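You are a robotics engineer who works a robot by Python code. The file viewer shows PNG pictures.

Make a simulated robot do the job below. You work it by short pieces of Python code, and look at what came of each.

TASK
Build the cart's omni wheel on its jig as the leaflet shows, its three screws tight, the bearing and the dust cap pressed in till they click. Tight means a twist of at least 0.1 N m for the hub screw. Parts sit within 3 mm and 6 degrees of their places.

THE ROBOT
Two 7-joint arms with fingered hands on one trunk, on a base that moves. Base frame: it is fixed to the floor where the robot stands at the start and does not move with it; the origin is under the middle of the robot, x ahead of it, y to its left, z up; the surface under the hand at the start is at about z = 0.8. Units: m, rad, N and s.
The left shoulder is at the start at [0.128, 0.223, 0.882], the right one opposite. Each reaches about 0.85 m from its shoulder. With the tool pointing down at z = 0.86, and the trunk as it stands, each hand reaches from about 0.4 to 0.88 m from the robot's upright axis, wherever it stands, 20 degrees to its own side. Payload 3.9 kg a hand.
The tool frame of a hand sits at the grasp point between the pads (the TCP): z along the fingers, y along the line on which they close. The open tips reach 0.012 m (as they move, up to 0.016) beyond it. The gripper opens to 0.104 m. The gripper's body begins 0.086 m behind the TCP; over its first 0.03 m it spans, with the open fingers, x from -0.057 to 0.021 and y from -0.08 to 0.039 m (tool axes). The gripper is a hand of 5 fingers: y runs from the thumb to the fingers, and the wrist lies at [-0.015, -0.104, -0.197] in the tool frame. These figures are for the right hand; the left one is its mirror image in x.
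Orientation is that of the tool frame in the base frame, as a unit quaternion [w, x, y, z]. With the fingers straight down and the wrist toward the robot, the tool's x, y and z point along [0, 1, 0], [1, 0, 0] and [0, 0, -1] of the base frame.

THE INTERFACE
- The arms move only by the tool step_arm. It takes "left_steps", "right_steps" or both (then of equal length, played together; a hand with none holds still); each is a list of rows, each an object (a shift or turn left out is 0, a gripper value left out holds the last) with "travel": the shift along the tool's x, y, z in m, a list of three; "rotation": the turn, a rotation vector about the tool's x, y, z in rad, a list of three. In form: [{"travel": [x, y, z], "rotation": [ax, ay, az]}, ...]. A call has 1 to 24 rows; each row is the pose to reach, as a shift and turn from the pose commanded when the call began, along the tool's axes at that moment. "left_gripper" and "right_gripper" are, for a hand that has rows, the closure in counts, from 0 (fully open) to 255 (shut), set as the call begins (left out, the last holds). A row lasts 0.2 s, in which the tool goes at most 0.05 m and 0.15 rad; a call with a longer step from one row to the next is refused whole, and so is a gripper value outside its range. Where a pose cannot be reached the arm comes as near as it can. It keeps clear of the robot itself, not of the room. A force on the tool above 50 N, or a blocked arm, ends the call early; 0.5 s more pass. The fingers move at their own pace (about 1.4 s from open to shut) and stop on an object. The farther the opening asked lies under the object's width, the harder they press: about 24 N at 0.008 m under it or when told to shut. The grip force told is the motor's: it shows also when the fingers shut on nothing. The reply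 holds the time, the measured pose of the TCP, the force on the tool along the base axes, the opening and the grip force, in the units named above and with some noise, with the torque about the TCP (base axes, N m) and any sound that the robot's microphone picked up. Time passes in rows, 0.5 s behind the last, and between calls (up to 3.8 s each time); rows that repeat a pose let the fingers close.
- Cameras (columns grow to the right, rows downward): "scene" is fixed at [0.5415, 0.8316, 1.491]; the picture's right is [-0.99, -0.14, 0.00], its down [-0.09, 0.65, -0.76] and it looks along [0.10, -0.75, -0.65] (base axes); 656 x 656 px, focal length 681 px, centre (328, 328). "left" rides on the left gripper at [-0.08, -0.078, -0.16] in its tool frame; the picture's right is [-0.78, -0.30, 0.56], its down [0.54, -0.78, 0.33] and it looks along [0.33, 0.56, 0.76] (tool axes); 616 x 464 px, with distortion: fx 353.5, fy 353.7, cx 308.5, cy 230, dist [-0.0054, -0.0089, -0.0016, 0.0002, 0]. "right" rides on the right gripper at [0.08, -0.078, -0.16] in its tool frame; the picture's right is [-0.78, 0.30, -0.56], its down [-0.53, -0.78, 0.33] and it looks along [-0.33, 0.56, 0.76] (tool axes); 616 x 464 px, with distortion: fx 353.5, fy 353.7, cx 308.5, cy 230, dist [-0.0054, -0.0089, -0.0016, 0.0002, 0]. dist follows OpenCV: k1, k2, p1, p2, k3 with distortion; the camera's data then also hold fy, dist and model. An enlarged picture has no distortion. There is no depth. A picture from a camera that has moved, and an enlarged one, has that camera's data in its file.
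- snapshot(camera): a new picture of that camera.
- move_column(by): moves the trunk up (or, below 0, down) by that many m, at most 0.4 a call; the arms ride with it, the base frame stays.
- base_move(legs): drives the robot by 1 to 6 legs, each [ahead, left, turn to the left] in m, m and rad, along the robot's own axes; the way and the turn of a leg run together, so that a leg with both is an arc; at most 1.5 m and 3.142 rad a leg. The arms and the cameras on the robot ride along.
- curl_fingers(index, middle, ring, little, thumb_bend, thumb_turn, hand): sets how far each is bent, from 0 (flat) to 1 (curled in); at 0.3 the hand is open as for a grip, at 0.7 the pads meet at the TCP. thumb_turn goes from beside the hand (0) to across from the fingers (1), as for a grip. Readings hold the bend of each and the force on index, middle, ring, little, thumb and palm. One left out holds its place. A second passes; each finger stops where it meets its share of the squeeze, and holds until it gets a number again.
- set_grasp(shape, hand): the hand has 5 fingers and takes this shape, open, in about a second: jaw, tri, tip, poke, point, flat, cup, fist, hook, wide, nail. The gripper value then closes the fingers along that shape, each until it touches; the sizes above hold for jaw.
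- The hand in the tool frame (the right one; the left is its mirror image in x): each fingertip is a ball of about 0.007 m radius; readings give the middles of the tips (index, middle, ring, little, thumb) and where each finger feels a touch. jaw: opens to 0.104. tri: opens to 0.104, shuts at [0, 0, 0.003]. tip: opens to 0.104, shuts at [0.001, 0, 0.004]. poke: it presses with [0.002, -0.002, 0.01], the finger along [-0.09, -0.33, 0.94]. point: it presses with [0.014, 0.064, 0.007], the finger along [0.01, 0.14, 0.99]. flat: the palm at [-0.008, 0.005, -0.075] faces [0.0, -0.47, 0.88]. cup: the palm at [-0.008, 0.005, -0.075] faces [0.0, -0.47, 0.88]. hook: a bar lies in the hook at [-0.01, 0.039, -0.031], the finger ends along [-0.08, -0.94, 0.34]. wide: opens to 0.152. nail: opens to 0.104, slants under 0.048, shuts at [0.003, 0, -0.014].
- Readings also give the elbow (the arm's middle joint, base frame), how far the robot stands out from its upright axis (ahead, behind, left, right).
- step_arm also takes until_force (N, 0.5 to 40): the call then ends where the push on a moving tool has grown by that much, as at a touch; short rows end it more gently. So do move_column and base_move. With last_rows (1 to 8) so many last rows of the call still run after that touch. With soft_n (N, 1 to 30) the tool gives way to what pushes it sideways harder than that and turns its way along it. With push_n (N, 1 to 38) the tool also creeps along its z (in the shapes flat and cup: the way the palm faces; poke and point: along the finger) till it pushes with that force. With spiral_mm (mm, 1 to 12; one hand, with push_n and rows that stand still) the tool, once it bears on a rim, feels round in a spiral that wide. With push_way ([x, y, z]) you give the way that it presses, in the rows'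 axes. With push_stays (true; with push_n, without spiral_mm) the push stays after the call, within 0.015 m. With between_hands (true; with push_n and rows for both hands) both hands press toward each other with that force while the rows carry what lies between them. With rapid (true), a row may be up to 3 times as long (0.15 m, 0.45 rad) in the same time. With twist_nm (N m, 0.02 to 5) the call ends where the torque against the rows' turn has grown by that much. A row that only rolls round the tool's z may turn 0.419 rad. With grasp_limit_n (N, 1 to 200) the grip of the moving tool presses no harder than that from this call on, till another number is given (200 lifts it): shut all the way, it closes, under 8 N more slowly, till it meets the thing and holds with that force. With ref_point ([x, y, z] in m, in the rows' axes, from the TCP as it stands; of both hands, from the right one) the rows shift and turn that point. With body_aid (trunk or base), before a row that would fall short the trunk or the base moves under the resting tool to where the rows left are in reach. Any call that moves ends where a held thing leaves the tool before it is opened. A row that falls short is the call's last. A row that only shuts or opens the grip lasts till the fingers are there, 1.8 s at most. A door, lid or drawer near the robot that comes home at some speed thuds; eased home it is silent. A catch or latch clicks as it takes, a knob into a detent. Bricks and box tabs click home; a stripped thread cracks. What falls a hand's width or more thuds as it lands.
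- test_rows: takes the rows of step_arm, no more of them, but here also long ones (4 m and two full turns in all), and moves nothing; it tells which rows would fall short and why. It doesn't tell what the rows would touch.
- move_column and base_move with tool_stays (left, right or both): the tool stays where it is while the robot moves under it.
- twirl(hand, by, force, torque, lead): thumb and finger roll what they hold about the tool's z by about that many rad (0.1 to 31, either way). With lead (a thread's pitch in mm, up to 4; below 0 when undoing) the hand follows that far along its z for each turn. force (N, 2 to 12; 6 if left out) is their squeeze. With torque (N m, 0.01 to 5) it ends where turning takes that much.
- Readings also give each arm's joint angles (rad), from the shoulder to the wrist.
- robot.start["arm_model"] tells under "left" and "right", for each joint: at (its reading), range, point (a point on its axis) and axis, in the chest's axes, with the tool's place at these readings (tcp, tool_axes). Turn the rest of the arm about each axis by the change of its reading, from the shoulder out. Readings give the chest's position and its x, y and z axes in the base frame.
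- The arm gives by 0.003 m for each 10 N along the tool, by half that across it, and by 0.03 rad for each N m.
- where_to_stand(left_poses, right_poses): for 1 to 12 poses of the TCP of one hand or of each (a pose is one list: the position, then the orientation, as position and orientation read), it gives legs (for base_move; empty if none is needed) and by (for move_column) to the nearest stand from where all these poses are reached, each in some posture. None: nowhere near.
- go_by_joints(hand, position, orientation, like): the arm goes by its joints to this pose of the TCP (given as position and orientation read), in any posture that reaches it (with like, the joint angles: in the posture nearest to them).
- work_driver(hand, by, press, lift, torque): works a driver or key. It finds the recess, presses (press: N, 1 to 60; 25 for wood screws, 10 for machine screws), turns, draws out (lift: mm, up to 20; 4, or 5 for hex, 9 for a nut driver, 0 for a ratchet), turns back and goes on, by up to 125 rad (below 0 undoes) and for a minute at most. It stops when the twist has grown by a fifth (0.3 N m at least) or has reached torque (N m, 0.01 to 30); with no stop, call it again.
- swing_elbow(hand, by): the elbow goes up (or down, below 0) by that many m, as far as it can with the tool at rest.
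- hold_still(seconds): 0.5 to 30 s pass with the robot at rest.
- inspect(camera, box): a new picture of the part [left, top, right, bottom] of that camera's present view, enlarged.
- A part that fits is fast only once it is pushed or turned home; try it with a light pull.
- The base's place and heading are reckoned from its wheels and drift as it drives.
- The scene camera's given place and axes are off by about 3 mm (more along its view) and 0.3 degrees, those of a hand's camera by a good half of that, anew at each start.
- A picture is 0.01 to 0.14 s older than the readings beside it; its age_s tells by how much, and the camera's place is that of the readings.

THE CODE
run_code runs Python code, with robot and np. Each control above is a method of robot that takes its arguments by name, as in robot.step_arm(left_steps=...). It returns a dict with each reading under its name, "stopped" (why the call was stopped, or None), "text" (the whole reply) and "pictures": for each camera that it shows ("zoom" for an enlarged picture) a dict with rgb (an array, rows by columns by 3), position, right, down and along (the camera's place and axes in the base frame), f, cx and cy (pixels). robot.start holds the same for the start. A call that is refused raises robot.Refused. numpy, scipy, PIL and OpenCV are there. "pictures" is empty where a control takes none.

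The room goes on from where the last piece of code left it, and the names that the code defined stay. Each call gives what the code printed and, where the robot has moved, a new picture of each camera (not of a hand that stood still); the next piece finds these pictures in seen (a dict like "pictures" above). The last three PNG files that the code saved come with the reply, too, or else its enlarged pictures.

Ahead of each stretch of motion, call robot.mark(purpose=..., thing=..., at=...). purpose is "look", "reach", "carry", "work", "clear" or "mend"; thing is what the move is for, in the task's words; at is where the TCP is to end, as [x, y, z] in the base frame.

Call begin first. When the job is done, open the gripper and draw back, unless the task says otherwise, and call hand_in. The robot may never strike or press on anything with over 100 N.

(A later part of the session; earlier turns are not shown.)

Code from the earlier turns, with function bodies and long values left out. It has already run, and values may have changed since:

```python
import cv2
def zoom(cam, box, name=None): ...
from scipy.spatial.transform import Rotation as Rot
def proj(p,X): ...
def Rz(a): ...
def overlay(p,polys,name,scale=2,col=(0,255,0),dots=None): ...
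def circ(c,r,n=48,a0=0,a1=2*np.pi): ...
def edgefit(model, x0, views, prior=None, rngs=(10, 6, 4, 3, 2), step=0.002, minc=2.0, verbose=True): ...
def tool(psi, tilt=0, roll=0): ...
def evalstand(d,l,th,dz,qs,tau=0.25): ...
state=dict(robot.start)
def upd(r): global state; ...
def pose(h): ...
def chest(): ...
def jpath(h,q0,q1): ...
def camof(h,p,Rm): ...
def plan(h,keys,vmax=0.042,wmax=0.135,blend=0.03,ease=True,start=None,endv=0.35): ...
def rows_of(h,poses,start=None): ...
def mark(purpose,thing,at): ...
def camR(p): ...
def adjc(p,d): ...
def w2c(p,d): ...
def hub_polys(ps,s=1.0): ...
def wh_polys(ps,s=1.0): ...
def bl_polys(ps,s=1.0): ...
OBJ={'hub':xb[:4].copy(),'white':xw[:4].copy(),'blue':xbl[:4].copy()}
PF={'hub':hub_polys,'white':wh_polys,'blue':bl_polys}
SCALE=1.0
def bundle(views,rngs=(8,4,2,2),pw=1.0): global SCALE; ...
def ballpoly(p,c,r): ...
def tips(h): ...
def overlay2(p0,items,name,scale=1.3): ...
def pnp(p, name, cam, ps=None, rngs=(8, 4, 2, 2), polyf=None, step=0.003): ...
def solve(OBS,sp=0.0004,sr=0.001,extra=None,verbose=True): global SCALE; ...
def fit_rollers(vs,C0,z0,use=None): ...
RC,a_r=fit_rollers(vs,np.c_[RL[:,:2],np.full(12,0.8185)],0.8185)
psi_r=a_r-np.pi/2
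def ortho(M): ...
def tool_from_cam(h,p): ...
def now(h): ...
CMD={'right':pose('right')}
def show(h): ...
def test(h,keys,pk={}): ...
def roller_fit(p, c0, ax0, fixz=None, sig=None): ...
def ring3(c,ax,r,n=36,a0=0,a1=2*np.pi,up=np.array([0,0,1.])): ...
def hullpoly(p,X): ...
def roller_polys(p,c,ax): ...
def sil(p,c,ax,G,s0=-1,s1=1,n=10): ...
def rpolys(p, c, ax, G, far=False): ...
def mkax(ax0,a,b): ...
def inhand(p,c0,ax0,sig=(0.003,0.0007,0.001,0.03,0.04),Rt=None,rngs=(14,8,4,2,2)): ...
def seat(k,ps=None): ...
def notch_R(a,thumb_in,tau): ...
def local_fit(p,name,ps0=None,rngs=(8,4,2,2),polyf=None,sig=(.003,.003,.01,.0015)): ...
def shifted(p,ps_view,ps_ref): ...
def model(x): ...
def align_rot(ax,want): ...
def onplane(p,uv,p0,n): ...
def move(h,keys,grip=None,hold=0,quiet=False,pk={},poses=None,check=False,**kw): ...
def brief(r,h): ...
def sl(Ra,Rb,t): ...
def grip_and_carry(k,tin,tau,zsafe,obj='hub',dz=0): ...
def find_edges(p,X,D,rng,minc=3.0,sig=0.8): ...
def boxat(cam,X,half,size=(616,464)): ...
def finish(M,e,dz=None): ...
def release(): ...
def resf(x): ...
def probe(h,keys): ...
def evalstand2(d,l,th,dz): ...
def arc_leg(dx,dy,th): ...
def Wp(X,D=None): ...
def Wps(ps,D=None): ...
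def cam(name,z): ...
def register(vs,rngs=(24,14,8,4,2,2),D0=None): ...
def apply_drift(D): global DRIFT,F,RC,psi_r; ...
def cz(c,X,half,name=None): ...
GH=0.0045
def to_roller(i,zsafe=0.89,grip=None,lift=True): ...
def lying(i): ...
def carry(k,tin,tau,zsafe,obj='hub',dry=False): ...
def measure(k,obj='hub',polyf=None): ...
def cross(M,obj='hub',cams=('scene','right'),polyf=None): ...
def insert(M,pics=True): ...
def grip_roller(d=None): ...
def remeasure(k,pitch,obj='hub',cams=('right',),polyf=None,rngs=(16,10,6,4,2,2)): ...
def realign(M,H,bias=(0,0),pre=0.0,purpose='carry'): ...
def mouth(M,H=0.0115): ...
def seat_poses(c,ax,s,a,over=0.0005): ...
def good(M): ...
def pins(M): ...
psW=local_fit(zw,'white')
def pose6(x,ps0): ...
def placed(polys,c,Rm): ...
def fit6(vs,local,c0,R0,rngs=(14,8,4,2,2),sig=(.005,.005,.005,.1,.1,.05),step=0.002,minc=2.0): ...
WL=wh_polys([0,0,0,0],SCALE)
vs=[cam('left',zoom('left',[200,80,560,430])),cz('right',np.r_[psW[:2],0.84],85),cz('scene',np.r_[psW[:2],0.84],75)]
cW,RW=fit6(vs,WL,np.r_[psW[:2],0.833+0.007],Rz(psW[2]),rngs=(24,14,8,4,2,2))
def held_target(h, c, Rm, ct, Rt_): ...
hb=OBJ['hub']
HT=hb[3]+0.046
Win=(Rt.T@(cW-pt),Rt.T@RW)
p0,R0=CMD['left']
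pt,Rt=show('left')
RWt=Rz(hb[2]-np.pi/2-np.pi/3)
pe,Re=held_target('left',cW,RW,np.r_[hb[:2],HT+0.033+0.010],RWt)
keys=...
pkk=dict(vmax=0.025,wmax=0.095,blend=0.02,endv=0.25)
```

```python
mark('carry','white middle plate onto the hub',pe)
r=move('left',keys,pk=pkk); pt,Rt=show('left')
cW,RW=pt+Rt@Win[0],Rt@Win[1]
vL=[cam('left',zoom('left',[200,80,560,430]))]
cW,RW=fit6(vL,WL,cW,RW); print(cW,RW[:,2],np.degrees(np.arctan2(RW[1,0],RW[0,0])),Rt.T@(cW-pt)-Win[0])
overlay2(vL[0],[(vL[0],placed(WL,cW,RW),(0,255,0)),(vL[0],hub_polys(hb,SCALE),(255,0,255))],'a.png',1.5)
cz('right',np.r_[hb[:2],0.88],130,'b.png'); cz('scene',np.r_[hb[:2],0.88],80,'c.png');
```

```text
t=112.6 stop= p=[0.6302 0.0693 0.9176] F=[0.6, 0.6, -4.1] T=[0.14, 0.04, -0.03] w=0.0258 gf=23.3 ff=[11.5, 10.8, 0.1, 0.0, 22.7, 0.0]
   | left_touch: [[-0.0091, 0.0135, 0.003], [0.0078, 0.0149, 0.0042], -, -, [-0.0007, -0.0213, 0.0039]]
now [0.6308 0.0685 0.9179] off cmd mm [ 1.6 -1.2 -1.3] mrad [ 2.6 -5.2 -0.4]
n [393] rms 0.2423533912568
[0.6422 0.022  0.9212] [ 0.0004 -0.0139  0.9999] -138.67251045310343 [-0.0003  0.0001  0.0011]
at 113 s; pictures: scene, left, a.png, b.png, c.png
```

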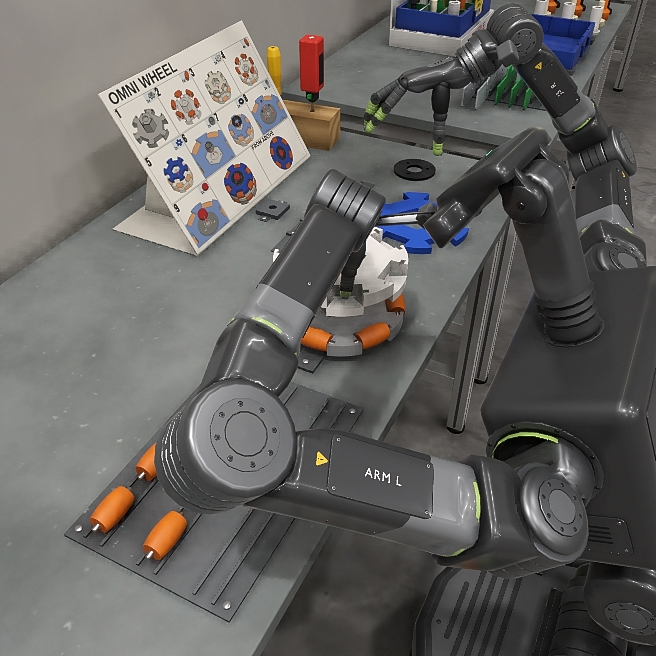

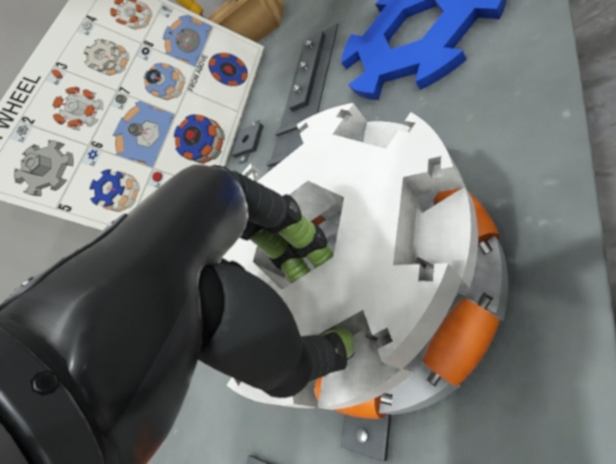

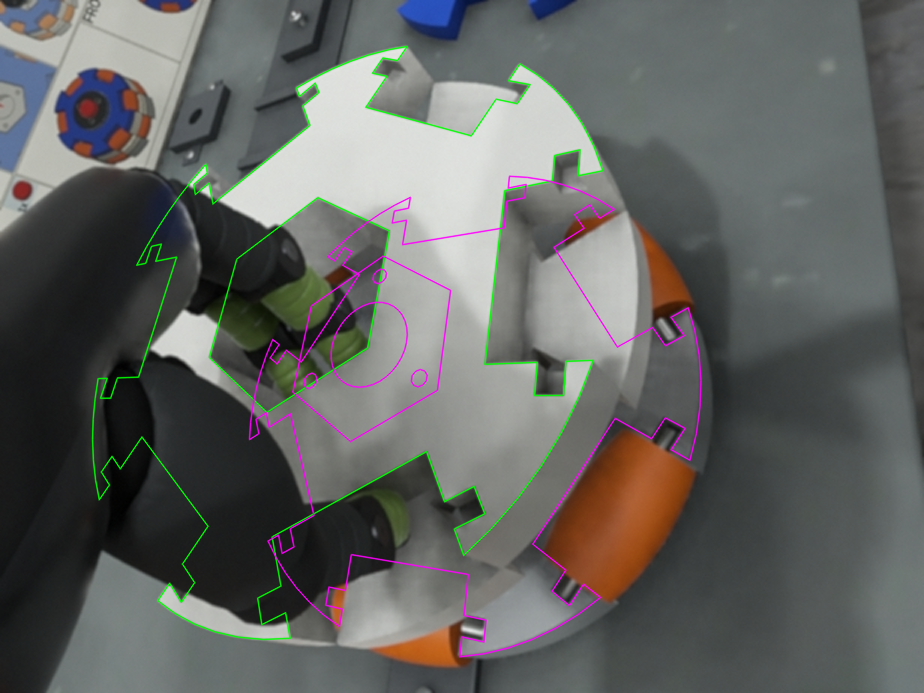

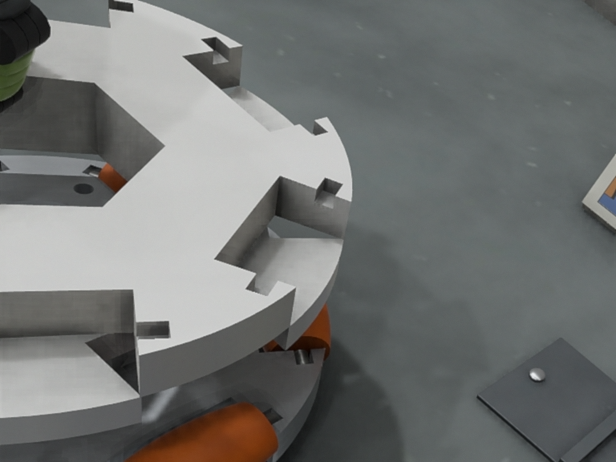

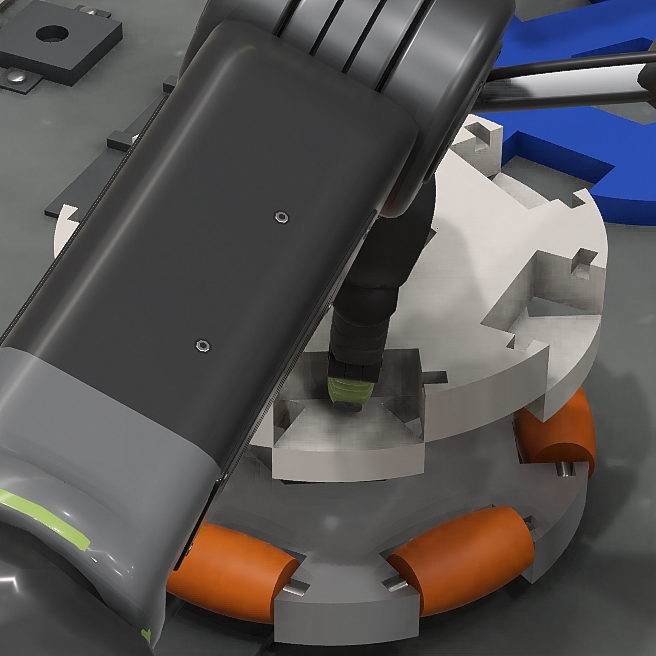

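```python
def visible_mask(p,X,occ):
    uv=proj(p,X); H,W=p['rgb'].shape[:2]; m=np.zeros((H,W),np.uint8)
    for P in occ: cv2.fillConvexPoly(m,cv2.convexHull(np.round(proj(p,P)).astype(np.int32)),1)
    m=cv2.dilate(m,np.ones((7,7),np.uint8)); return m
_fe2=find_edges
def find_edges(p,X,D,rng,minc=3.0,sig=0.8):
    e,n,ok=_fe2(p,X,D,rng,minc,sig)
    if p.get('mask') is not None:
        H,W=p['mask'].shape; q=np.clip(np.round(proj(p,X)).astype(int),0,[W-1,H-1]); ok=ok&(p['mask'][q[:,1],q[:,0]]==0)
    return e,n,ok
occ=[np.r_[circ([0,0,0],0.0977),circ([0,0,-0.033],0.0977)]@RW.T+cW]
res_=[]
for nm,v in(('left',cam('left',zoom('left',[300,160,560,440]))),('scene',cz('scene',np.r_[hb[:2],0.86],80))):
    v['mask']=visible_mask(v,occ[0],occ); ph=local_fit(v,'hub',rngs=(6,3,2,2),sig=(.002,.002,.003,.0005)); v['mask']=None
    c_,R_x=fit6([cam('left',zoom('left',[200,80,560,430])) if nm=='left' else v],WL,cW,RW,rngs=(6,3,2,2),sig=(.002,.002,.001,.01,.01,.01))
    print(nm,(ph-hb)*1000,'bottom centre - hub',(c_-0.033*R_x[:,2]-np.r_[ph[:2],ph[3]+0.046])*1000,R_x[:,2],np.degrees(np.arctan2(R_x[1,0],R_x[0,0])-ph[2]))
    res_.append((ph,c_,R_x))
ph,c_,R_x=res_[0]
pe,Re=held_target('left',c_,R_x,np.r_[ph[:2],ph[3]+0.046+0.033],Rz(ph[2]-np.pi*5/6))
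mark('carry','white middle plate onto the hub',pe-[0,0,0.018])
r=move('left',None,poses=[(pe+[0,0,h],Re) for h in(0.006,0.003,0.0,-0.003,-0.007,-0.011,-0.015,-0.018)],until_force=4); print(pe,state['left_fingertips']); pt,Rt=show('left')
cW,RW=fit6([cam('left',zoom('left',[200,80,560,430]))],WL,pt+Rt@Win[0],Rt@Win[1]); print(cW-np.r_[ph[:2],ph[3]+0.046+0.033],RW[:,2],np.degrees(np.arctan2(RW[1,0],RW[0,0])-ph[2]))
zoom('left',[220,160,400,300],'a.png');cz('right',np.r_[hb[:2],0.88],130,'b.png'); cz('scene',np.r_[hb[:2],0.88],80,'c.png');
```

```text
n [77] rms 0.24456097219704395
n [393] rms 0.24426263909639367
left [ 0.3476 -0.1527 -0.6712  0.0793] bottom centre - hub [0.5195 0.7931 8.039 ] [ 0.0002 -0.0138  0.9999] -150.06204514739022
n [139] rms 0.3232132836592416
n [260] rms 0.265704184606787
scene [ 0.0396 -0.1232  0.1818  0.0062] bottom centre - hub [0.2267 1.3134 8.4704] [ 0.0008 -0.0126  0.9999] -150.0648793484698
t=114.6 stop= p=[0.6292 0.0695 0.893 ] F=[-0.3, -2.1, -3.5] T=[0.07, 0.05, 0.02] w=0.0252 gf=23.6 ff=[12.4, 11.4, 0.1, 0.0, 21.7, 0.1]
   | left_touch: [[-0.0087, 0.0132, 0.0031], [0.0094, 0.0138, 0.0033], -, -, [0.0004, -0.0217, 0.0028]]
[0.6286 0.0693 0.9105] [[-0.0086, 0.0179, 0.0037], [0.009, 0.0194, 0.0035], [0.0249, -0.0052, -0.0654], [0.0366, -0.0051, -0.07], [-0.0008, -0.0255, 0.0024]]
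now [0.6287 0.068  0.8923] off cmd mm [ 0.  -1.3 -0.3] mrad [-0.8 -5.8  0.5]
n [395] rms 0.2585352007055954
[-0.0014  0.0002 -0.0163] [0.0106 0.018  0.9998] -149.93127241559802
at 115 s; pictures: scene, left, a.png, b.png, c.png
```

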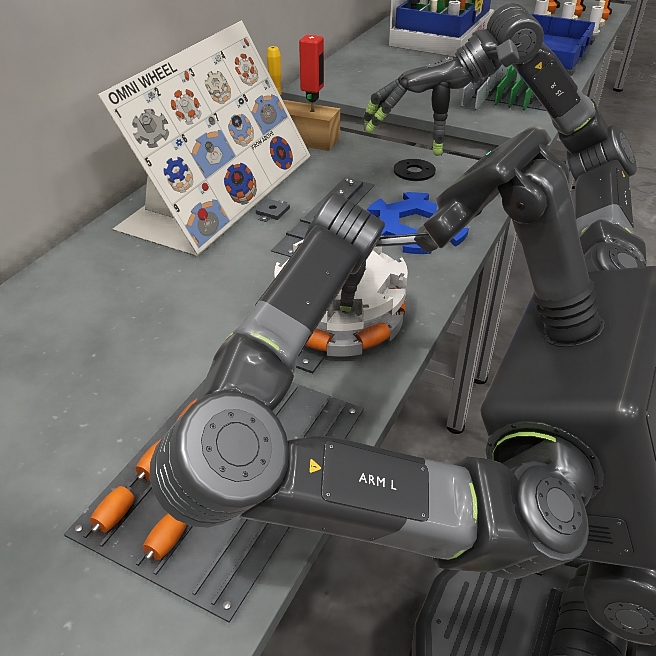

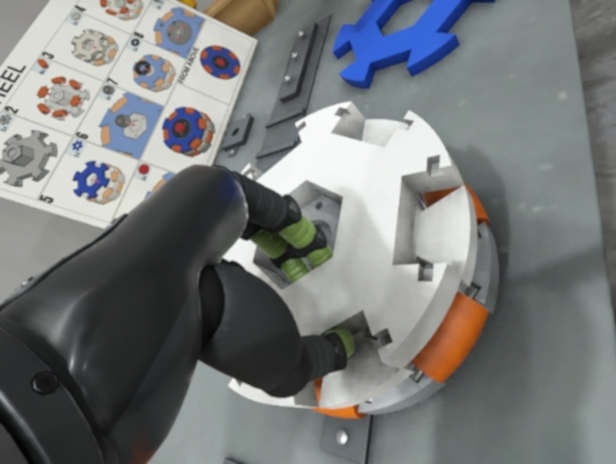

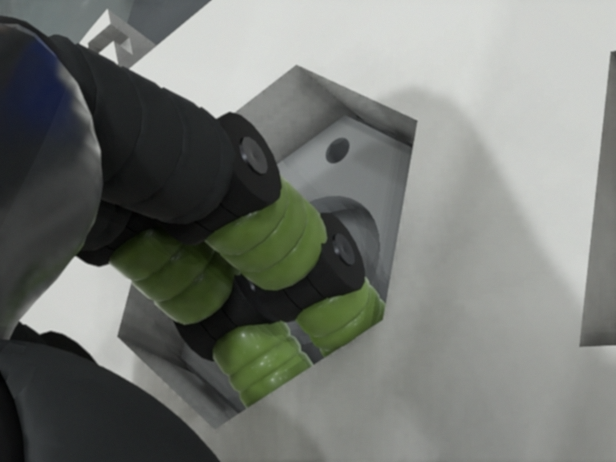

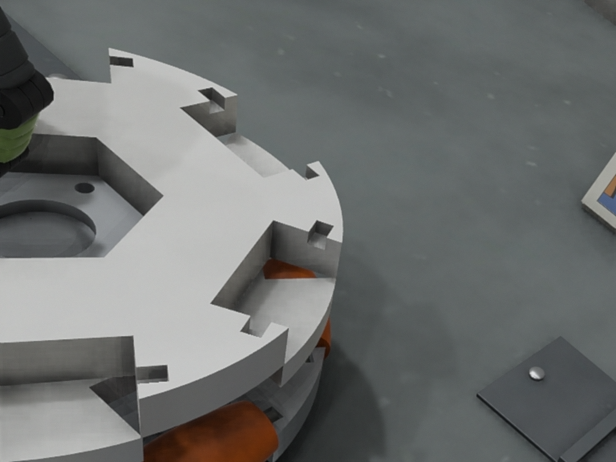

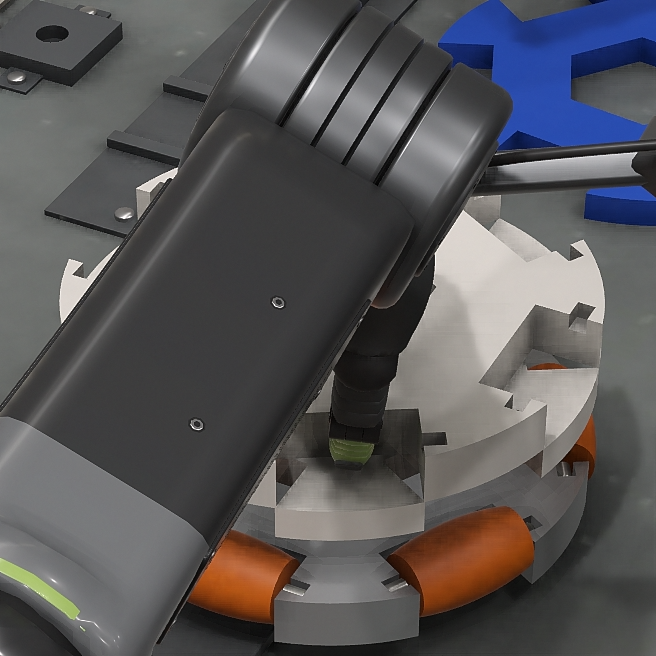

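```python
mark('clear','white middle plate',CMD['left'][0])
r=move('left',None,poses=[CMD['left']],grip=140)
vs=[cam('left',zoom('left',[200,100,560,450]))]
cW,RW=fit6(vs,WL,np.r_[ph[:2],ph[3]+0.033],Rz(ph[2]-np.pi*5/6),rngs=(20,10,5,2,2)); print(cW-np.r_[ph[:2],ph[3]+0.033],RW[:,2],np.degrees(np.arctan2(RW[1,0],RW[0,0])-ph[2]))
overlay(vs[0],placed(WL,cW,RW),'a.png',1.2);cz('right',np.r_[hb[:2],0.86],130,'b.png'); cz('scene',np.r_[hb[:2],0.86],80,'c.png');
```

```text
t=116.1 stop= p=[0.6288 0.0691 0.8931] F=[0.1, -0.2, -0.5] T=[0.02, 0.0, 0.01] w=0.0471 gf=0.1 ff=[0.1, 0.1, 0.0, 0.0, 0.0, 0.0]
   | left_mean force: [0.16, -0.84, -0.9]
n [389] rms 0.3536989264687583
[-0.0005 -0.0006  0.0072] [0.0409 0.0102 0.9991] -149.82494931839489
at 116 s; pictures: scene, left, a.png, b.png, c.png
```

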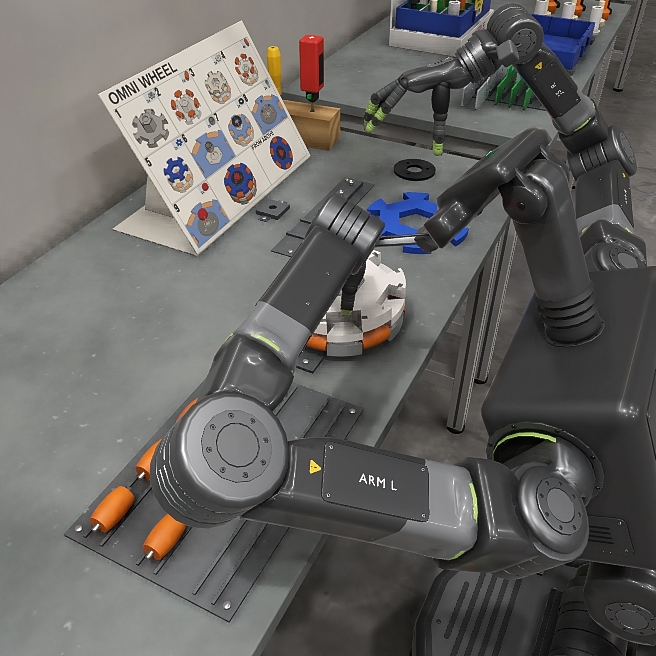

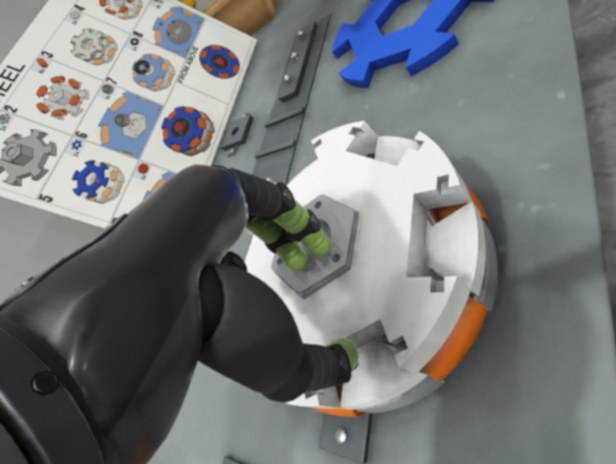

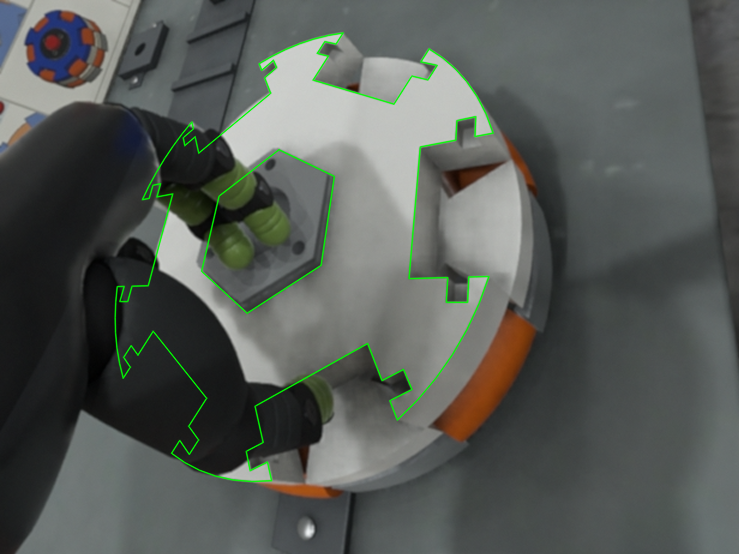

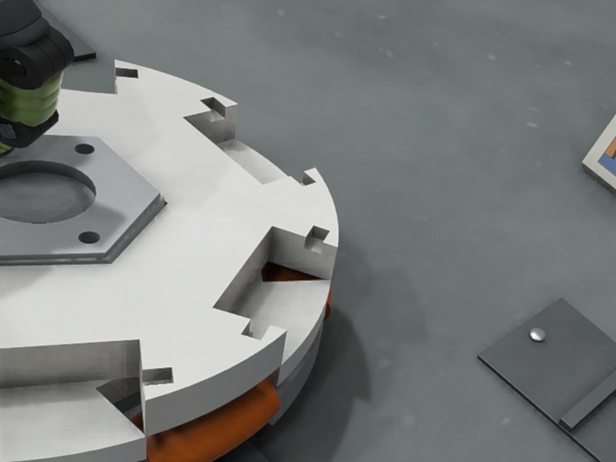

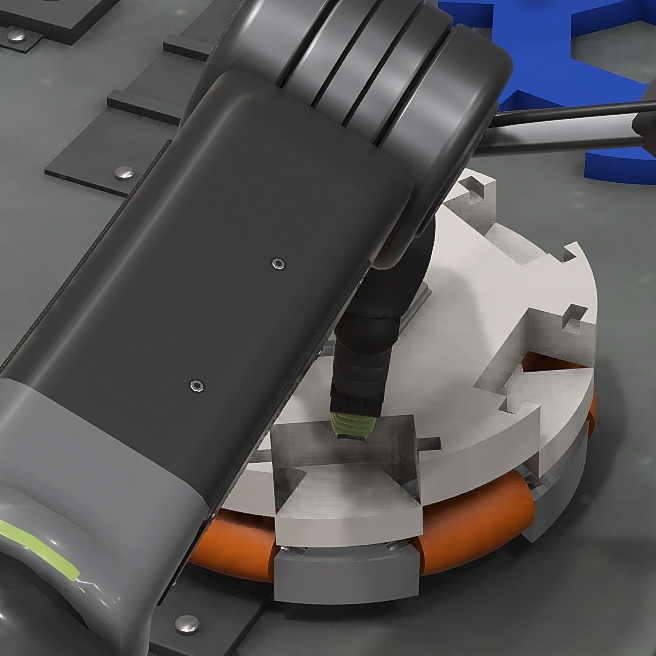

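```python
cz('scene',seat(4)[0]+[0,0,0.008],45,'a.png'); zoom('left',[390,250,530,410],'b.png'); cz('right',seat(8)[0]+[0,0,0.008],70,'c.png');
```

```text
at 116 s; pictures: a.png, b.png, c.png
```

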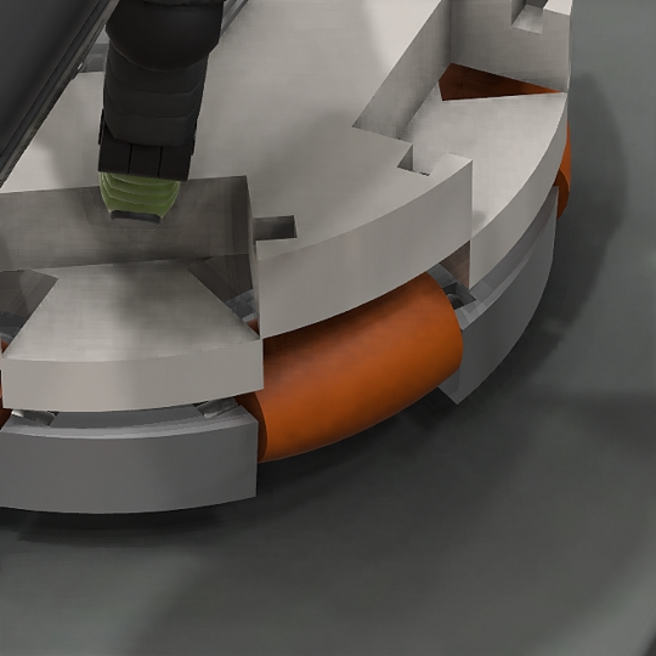

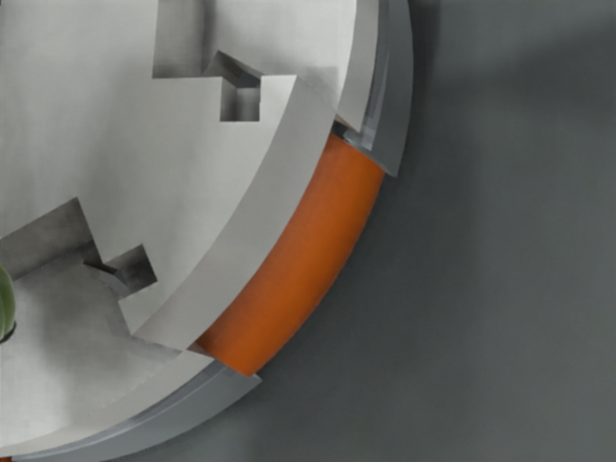

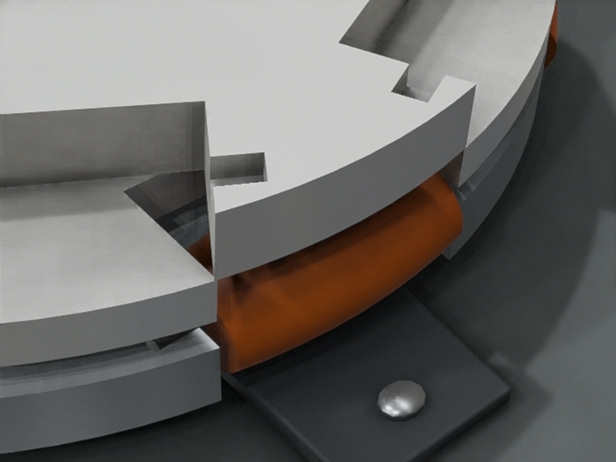

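```python
p0,R0=CMD['left']; Rp=tool(ph[2]-np.pi/2,0.05); ux=Rz(ph[2])[:,0]
touch=np.r_[ph[:2],0.869]-ux*(0.0977+0.0165+0.001)-0.007*Rp[:,1]
keys=[(p0+[-0.01,0,0.014],R0),(touch-ux*0.008+[0,0,0.036],Rp),(touch-ux*0.008+[0,0,0.012],Rp),(touch-ux*0.006,Rp)]
mark('mend','white plate caught on a roller end',touch)
r=move('left',keys,grip=255,grasp_limit_n=12,pk=dict(vmax=0.03,blend=0.012),check=True)
r=move('left',None,poses=[(touch+ux*d,Rp) for d in(-0.002,0.001,0.003,0.005,0.007,0.009)],until_force=6); print(touch)
def white_now(z0=0.005):
    vs=[cam('left',zoom('left',[100,0,616,464])),cz('right',np.r_[hb[:2],0.87],130),cz('scene',np.r_[hb[:2],0.86],80)]
    out=[]
    for v,n in zip(vs,'abc'):
        c_,R_x=fit6([v],WL,np.r_[ph[:2],ph[3]+0.033+z0],Rz(ph[2]-np.pi*5/6),rngs=(16,10,5,2,2),sig=(.002,.002,.005,.04,.04,.02)); out.append((c_,R_x))
        print((c_-np.r_[ph[:2],ph[3]+0.033])*1000,R_x[:,2],np.degrees(np.arctan2(R_x[1,0],R_x[0,0])-ph[2])+150); overlay(v,placed(WL,c_,R_x),n+'.png',1.1)
    return out
o_=white_now()
```

```text
left hand would fall short: row 4, 5, 6, 7, 8 (row 4: the arm would meet the robot's body; short by 0.018 m and 0.017 rad; the last pose is in reach with the trunk moved by 0.05 m; with body_aid the robot looks for a place from which the rows are in reach)
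left fingertips at the last pose, as now bent (base frame): [[0.519, -0.026, 0.866], [0.537, -0.024, 0.866], [0.545, 0.02, 0.924], [0.556, 0.023, 0.931], [0.516, 0.036, 0.864]]
Traceback (most recent call last):
  File "code79", line 6, in <module>
    r=move('left',keys,grip=255,grasp_limit_n=12,pk=dict(vmax=0.03,blend=0.012),check=True)
  File "code40", line 10, in move
    if not t.startswith('every row is in reach'): print(t); raise RuntimeError('reach')
                                                            ^^^^^^^^^^^^^^^^^^^^^^^^^^^
RuntimeError: reach
at 116 s; pictures: scene
```

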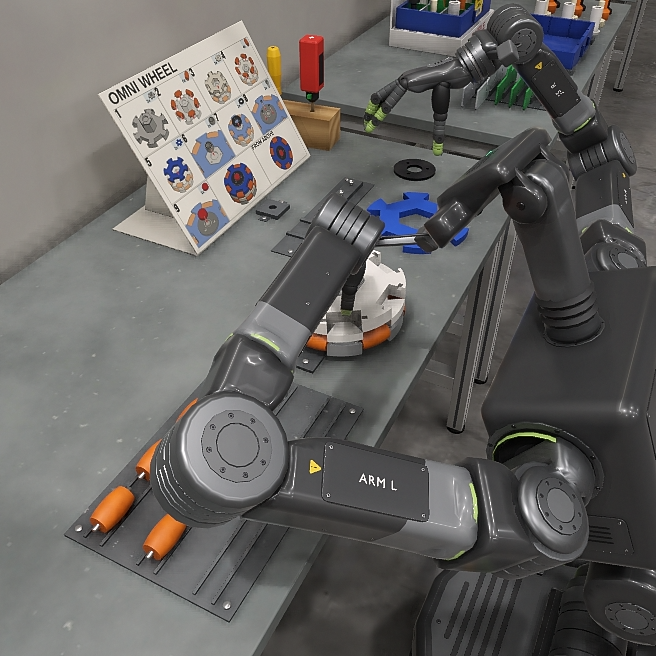

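```python
def tst(h,keys):
    ps=plan(h,keys,start=CMD[h],vmax=0.08,wmax=0.25,ease=False)
    return robot.test_rows(**{h+'_steps':rows_of(h,ps,CMD[h])})['text'].split('\n')[0][:230]
for dps,tl,ro in[(-0.5,-0.1,0),(-0.5,-0.2,0.0),(-1.0,-0.1,0),(-1.57,0,0),(0,0,-0.3),(-0.5,0,-0.25)]:
    Rp=tool(ph[2]-np.pi/2+dps,tl,ro); print(dps,tl,ro,tst('left',[(touch-ux*0.008+[0,0,0.036],Rp),(touch-ux*0.006,Rp)]))
OBJ['top']=np.array([hb[0],hb[1],hb[2],hb[3]+0.033])
for k,tin in[(1,True),(3,False),(5,False),(7,True),(9,True),(11,True)]:
    s,a=seat(k,OBJ['top']); Rn=notch_R(a,tin,0.43); print(k,tst('left',[(np.array([0.72,0.2,0.93]),tool(psi_r)),(s+[0,0,0.06],Rn),(s,Rn)]))
```

```text
-0.5 -0.1 0 every row is in reach
-0.5 -0.2 0.0 every row is in reach
-1.0 -0.1 0 every row is in reach
-1.57 0 0 every row is in reach
0 0 -0.3 every row is in reach
-0.5 0 -0.25 every row is in reach
1 every row is in reach
3 every row is in reach
5 left hand would fall short: row 6, 7, 8 (row 6: the arm would meet the robot's body; short by 0.069 m and 0.14 rad; the last pose is in reach with the trunk moved by 0.1 m; with body_aid the robot looks for a place from which the 
7 every row is in reach
9 every row is in reach
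11 every row is in reach
at 116 s; pictures: scene
```

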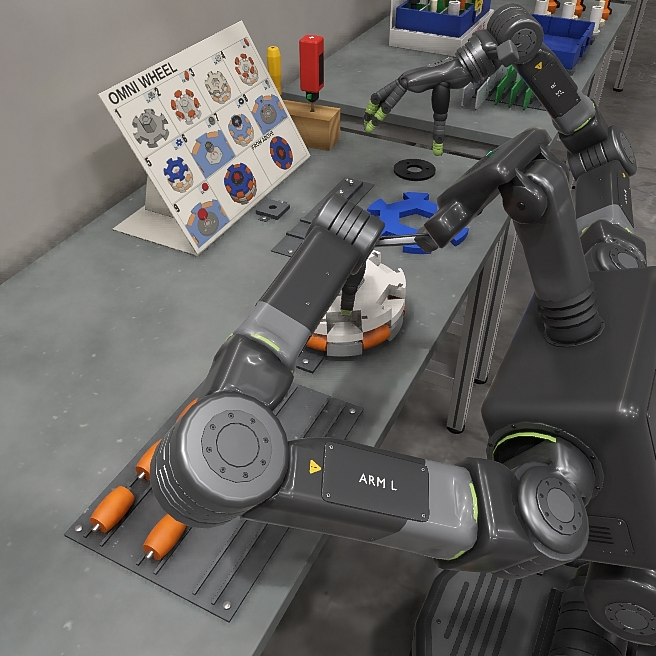

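```python
Rp=tool(ph[2]-np.pi/2-0.5,-0.1)
touch=np.r_[ph[:2],0.869]-ux*(0.0977+0.013+0.001)
keys=[(p0+[-0.01,0,0.016],R0),(touch-ux*0.008+[0,0,0.038],Rp),(touch-ux*0.008+[0,0,0.012],Rp),(touch-ux*0.006,Rp)]
mark('mend','white plate caught on a roller end',touch)
r=move('left',keys,grip=255,grasp_limit_n=12,pk=dict(vmax=0.03,blend=0.012),check=True)
r=move('left',None,poses=[(touch+ux*d,Rp) for d in(-0.002,0.001,0.003,0.005,0.007,0.009)],until_force=6); print(touch)
def white_now(z0=0.005):
    vs=[cam('left',zoom('left',[100,0,616,464])),cz('right',np.r_[hb[:2],0.87],130),cz('scene',np.r_[hb[:2],0.86],80)]
    out=[]
    for v,n in zip(vs,'abc'):
        c_,R_x=fit6([v],WL,np.r_[ph[:2],ph[3]+0.033+z0],Rz(ph[2]-np.pi*5/6),rngs=(16,10,5,2,2),sig=(.002,.002,.005,.04,.04,.02)); out.append((c_,R_x))
        print((c_-np.r_[ph[:2],ph[3]+0.033])*1000,R_x[:,2],np.degrees(np.arctan2(R_x[1,0],R_x[0,0])-ph[2])+150); overlay(v,placed(WL,c_,R_x),n+'.png',1.1)
    return out
o_=white_now()
```

```text
t=118.2 stop= p=[0.5285 0.0011 0.8684] F=[0.5, 0.8, 0.0] T=[-0.01, 0.0, -0.01] w=0.0 gf=6.8 ff=[0.0, 0.0, 0.0, 0.0, 0.1, 0.0]
t=119.8 stop=stopped in row 5 (left hand): the force on the tool changed  p=[0.5344 0.0004 0.8695] F=[-0.8, -1.8, -0.2] T=[0.0, 0.0, -0.03] w=0.0 gf=12.3 ff=[0.0, 0.0, 0.1, 0.1, 0.0, 0.1]
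[ 0.5322 -0.0004  0.869 ]
n [96] rms 0.44862866876324037
[ 4.1578 -1.4593  4.0583] [ 0.0015 -0.0403  0.9992] 1.054994131698777
n [259] rms 0.21590301349011523
[ 0.8355 -0.0928  8.5623] [0.048  0.0074 0.9988] 0.031132440548674367
n [309] rms 0.2769925904615262
[0.8914 0.4008 7.1954] [0.0481 0.0095 0.9988] 0.04452564984197238
at 122 s; pictures: scene, left, a.png, b.png, c.png
```

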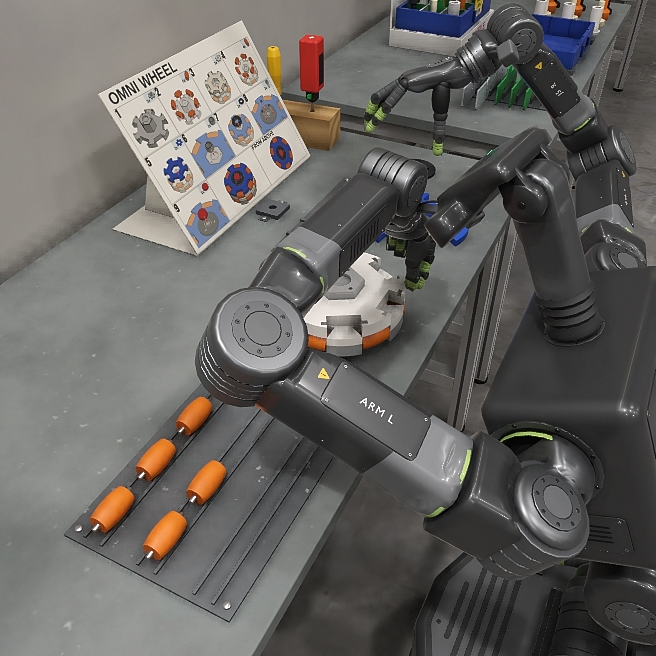

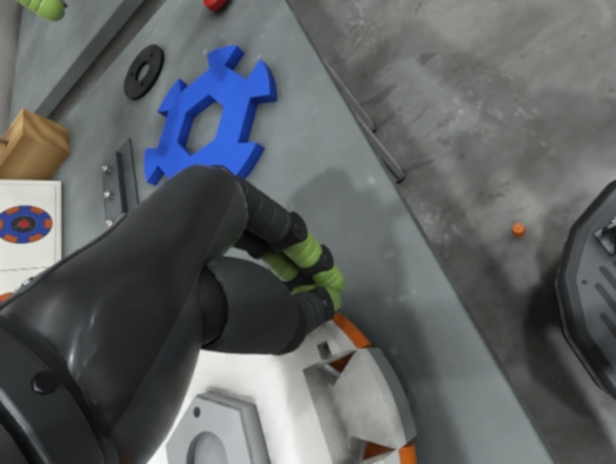

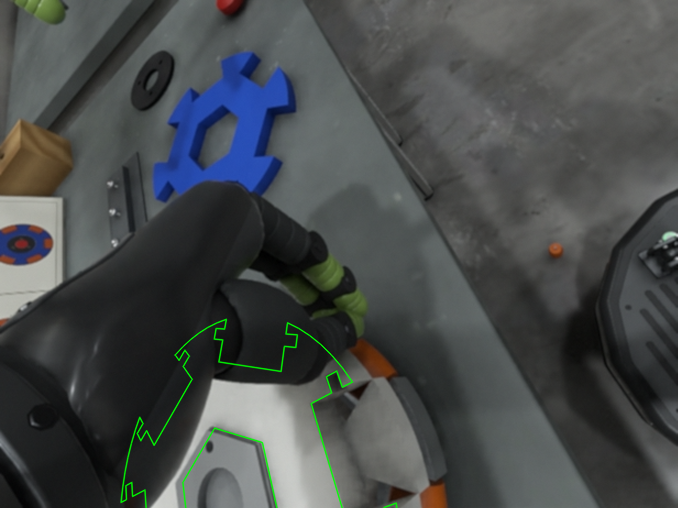

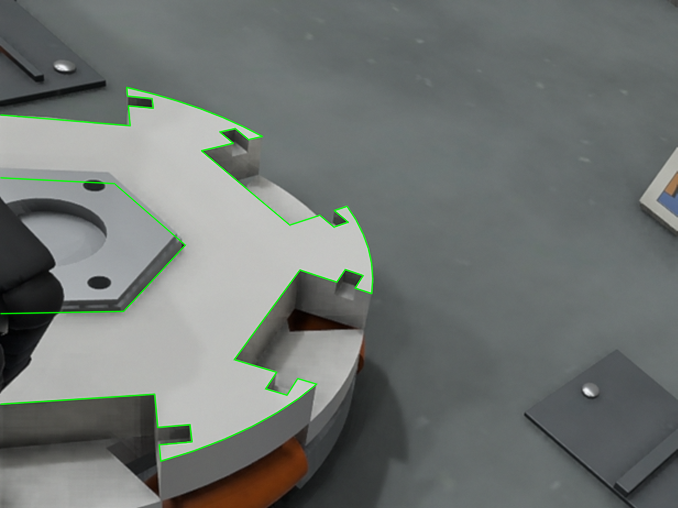

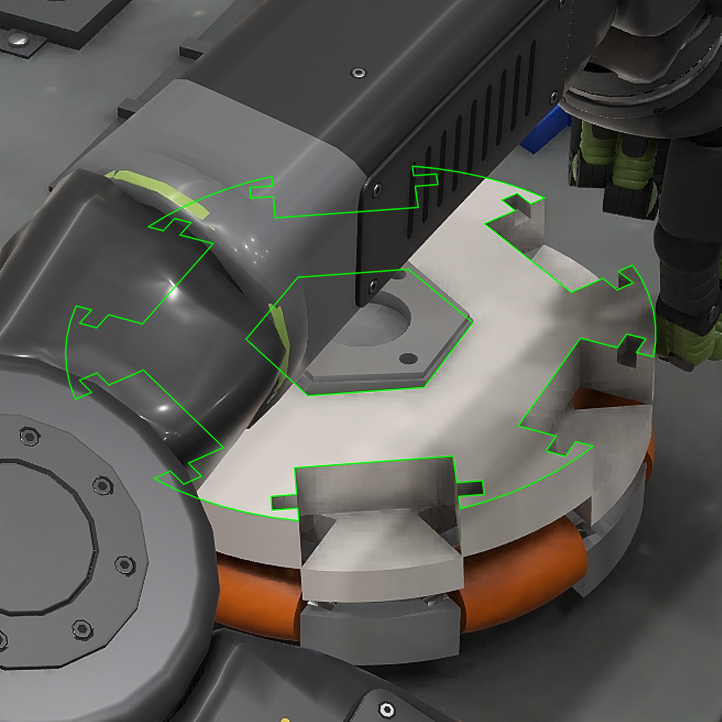

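```python
a5=ph[2]+np.pi*5/6; er=Rz(a5)[:,0]; et=Rz(a5)[:,1]; cH=np.r_[ph[:2],0.8745]
p0,R0=CMD['left']
# reach of the closed tips toward the wall
tp=np.array(state['left_fingertips'])[[0,1,4]]@R0.T; reach_=(tp@et).max()+0.0075; print(reach_,tp@er)
st_=cH+er*0.094+et*(0.025-reach_-0.005)
keys=[(p0-ux*0.006+[0,0,0.005],R0),(cH+er*0.119+et*0.008,R0),(st_,R0)]
mark('mend','white plate caught on a roller end',st_+et*0.007)
r=move('left',keys,pk=dict(vmax=0.02,blend=0.006),check=True)
r=move('left',None,poses=[(st_+et*d,R0) for d in(0.003,0.005,0.0065,0.008,0.009)],until_force=5); print(st_,(pose('left')[0]-st_)@et)
o_=white_now(0.003)
```

```text
0.0132550113279058 [ 0.0082 -0.0073  0.0016]
t=125.0 stop= p=[0.5504 0.0447 0.8733] F=[0.2, 0.8, 0.1] T=[-0.02, -0.02, -0.01] w=0.0 gf=12.0 ff=[0.0, 0.0, 0.0, 0.0, 0.0, 0.1]
t=126.3 stop= p=[0.5467 0.0369 0.8733] F=[-1.0, 0.0, 0.0] T=[-0.02, 0.04, -0.01] w=0.0 gf=11.8 ff=[0.1, 0.0, 0.0, 0.0, 0.0, 0.0]
[0.5505 0.0452 0.8745] 0.009090404310209693
n [209] rms 0.5238481543119171
[ 2.4191  1.3262 -0.2874] [-0.0447 -0.0651  0.9969] 2.4598302976687307
n [258] rms 0.1774358205920938
[ 0.0391 -0.3224  1.2261] [ 0.0005 -0.0001  1.    ] 0.056556200438848236
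n [275] rms 0.3175728012607233
[ 0.1919 -1.4101 -1.403 ] [0.0024 0.0009 1.    ] -0.019585112148206463
at 126 s; pictures: scene, left, a.png, b.png, c.png
```

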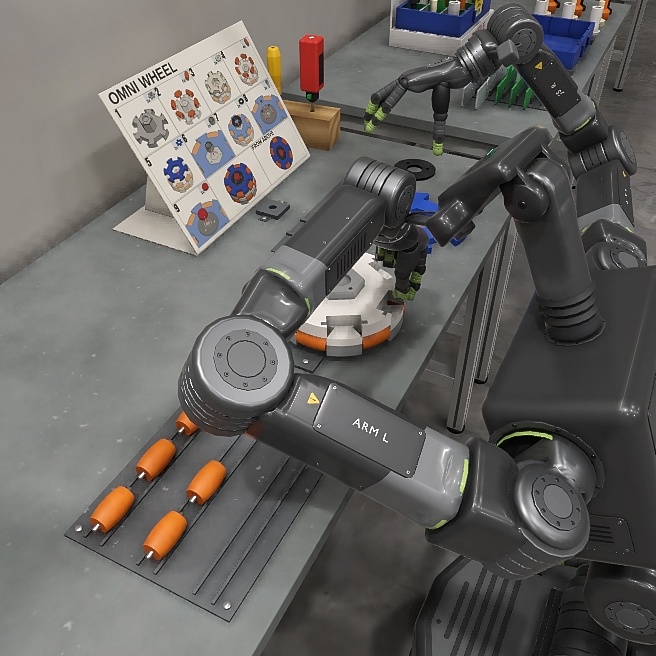

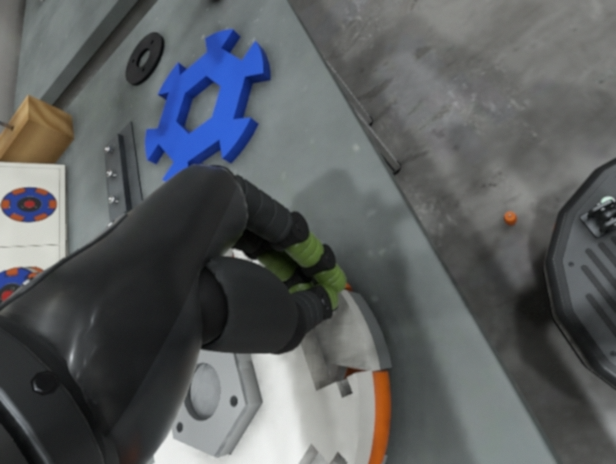

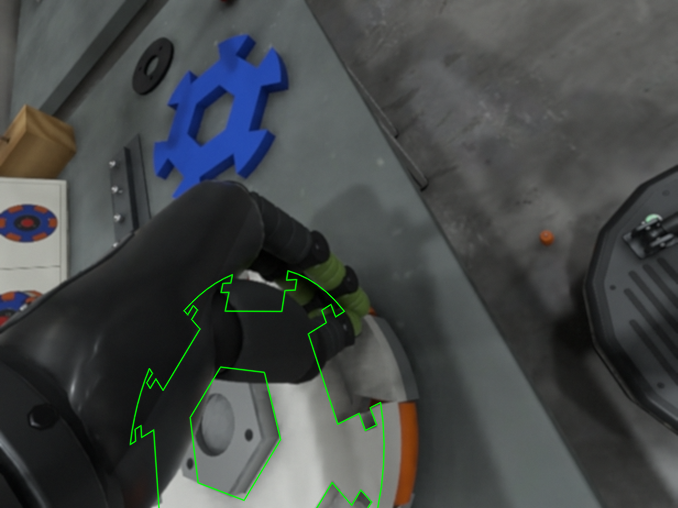

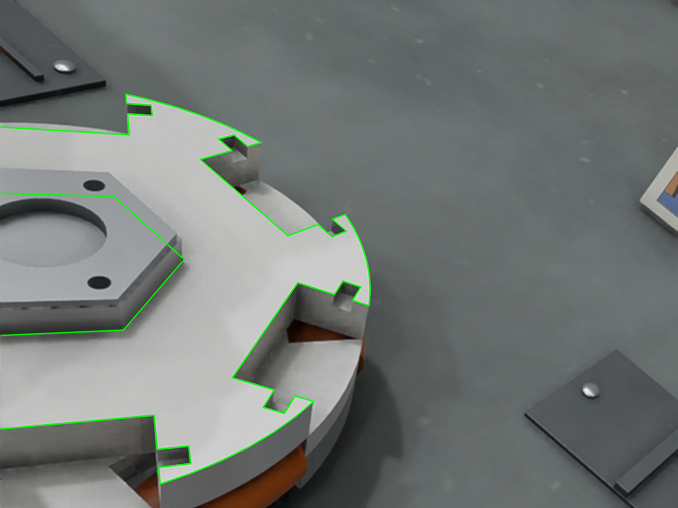

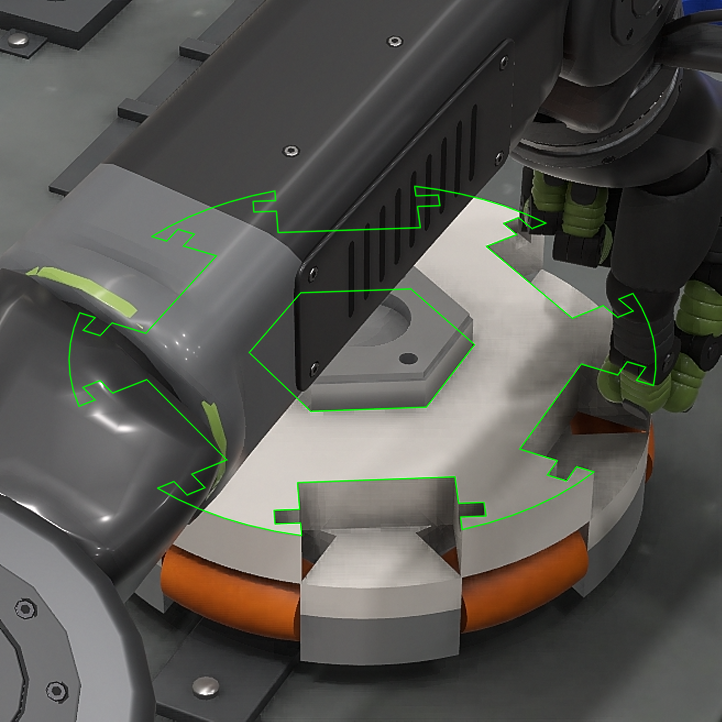

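```python
def top_polys(ps,s=1.0): return wh_polys([ps[0],ps[1],ps[2]+np.pi/6,ps[3]],s)[:-1]
PF['top']=top_polys; OBJ['top']=np.array([ph[0],ph[1]-0.0003,ph[2]+0.001,ph[3]+0.033])
CMD['left']=(CMD['left'][0]-et*0.003,CMD['left'][1]) if False else CMD['left']
p0,R0=CMD['left']; g=RC[9]+[0,0,GH]; Rg=tool(psi_r)
keys=[(p0-et*0.003+[0,0,0.03],R0),(np.r_[p0[:2]*0.8+g[:2]*0.2,0.92],sl(R0,Rg,0.1)),(np.r_[p0[:2]*0.1+g[:2]*0.9,0.89],sl(R0,Rg,0.92)),(g+[0,0,0.035],Rg),(g+[0,0,0.012],Rg)]
ps=plan('left',keys,start=CMD['left'],vmax=0.04,wmax=0.145,blend=0.012,endv=0.4)+[(g+[0,0,0.004],Rg),(g,Rg)]
mark('reach','next roller',g)
move('left',None,poses=ps[:2],quiet=True) if False else None
r=move('left',None,poses=ps,check=True,grip=150); d=lying(9); cz('scene',np.r_[hb[:2],0.86],80,'s.png')
grip_roller(d); carry(9,True,0.43,0.93,obj='top'); show('left'); M=measure(9,'top'); M2=cross(M,'top',cams=('right',))
```

```text
t=130.2 stop= p=[0.8007 0.2625 0.8227] F=[0.2, -0.3, 0.4] T=[0.0, -0.01, -0.02] w=0.0432 gf=0.1 ff=[0.0, 0.0, 0.1, 0.1, 0.0, 0.0]
roller in tool [ 0.7154 -0.1065  4.2983]
t=132.7 stop= p=[0.8007 0.2627 0.8224] F=[-0.3, 0.2, -0.5] T=[0.03, -0.01, 0.01] w=0.0263 gf=12.1 ff=[4.6, 5.4, 0.1, 0.0, 9.9, 0.1]
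   | left_mean force: [0.18, -0.17, 0.13]
   | left_touch: [[-0.0082, 0.0144, 0.0044], [0.0093, 0.0138, 0.0037], -, -, [-0.0004, -0.0149, 0.0035]]
t=137.1 stop= p=[ 0.6616 -0.0627  0.8866] F=[-0.2, 0.1, 0.7] T=[0.0, -0.01, 0.0] w=0.0261 gf=12.5 ff=[4.7, 5.3, 0.0, 0.1, 9.9, 0.0]
   | left_touch: [[-0.0079, 0.0135, 0.004], [0.0084, 0.014, 0.0038], -, -, [0.0014, -0.015, 0.0024]]
now [ 0.662  -0.065   0.8871] off cmd mm [ 3.  -1.  -0.3] mrad [-0.9 -5.6  2.7]
n [167, 0] rms 0.21668625324029125
n [66] rms 0.22268020642121727
plate [ 0.3974 -1.0745  1.2038 -0.1858] in tool [ 1.2449 -0.3587  3.6065] [ 0.9998 -0.0175 -0.0036] 
roller-seat (radial,tang,up) mm [ 0.5437  3.7396 19.7769] axis [-0.0159  0.9997  0.0159]
n [182] rms 0.261164311719192
right [-0.3928  1.1727 -1.1542  1.4304]
n [67, 81] rms 0.4296343369475175
change [ 0.1936  0.1743 -0.5302] roller-seat [ 0.7373  3.914  19.2467] [-0.0099  0.9999  0.0093]
at 137 s; pictures: scene, left, s.png, a.png, b.png
```

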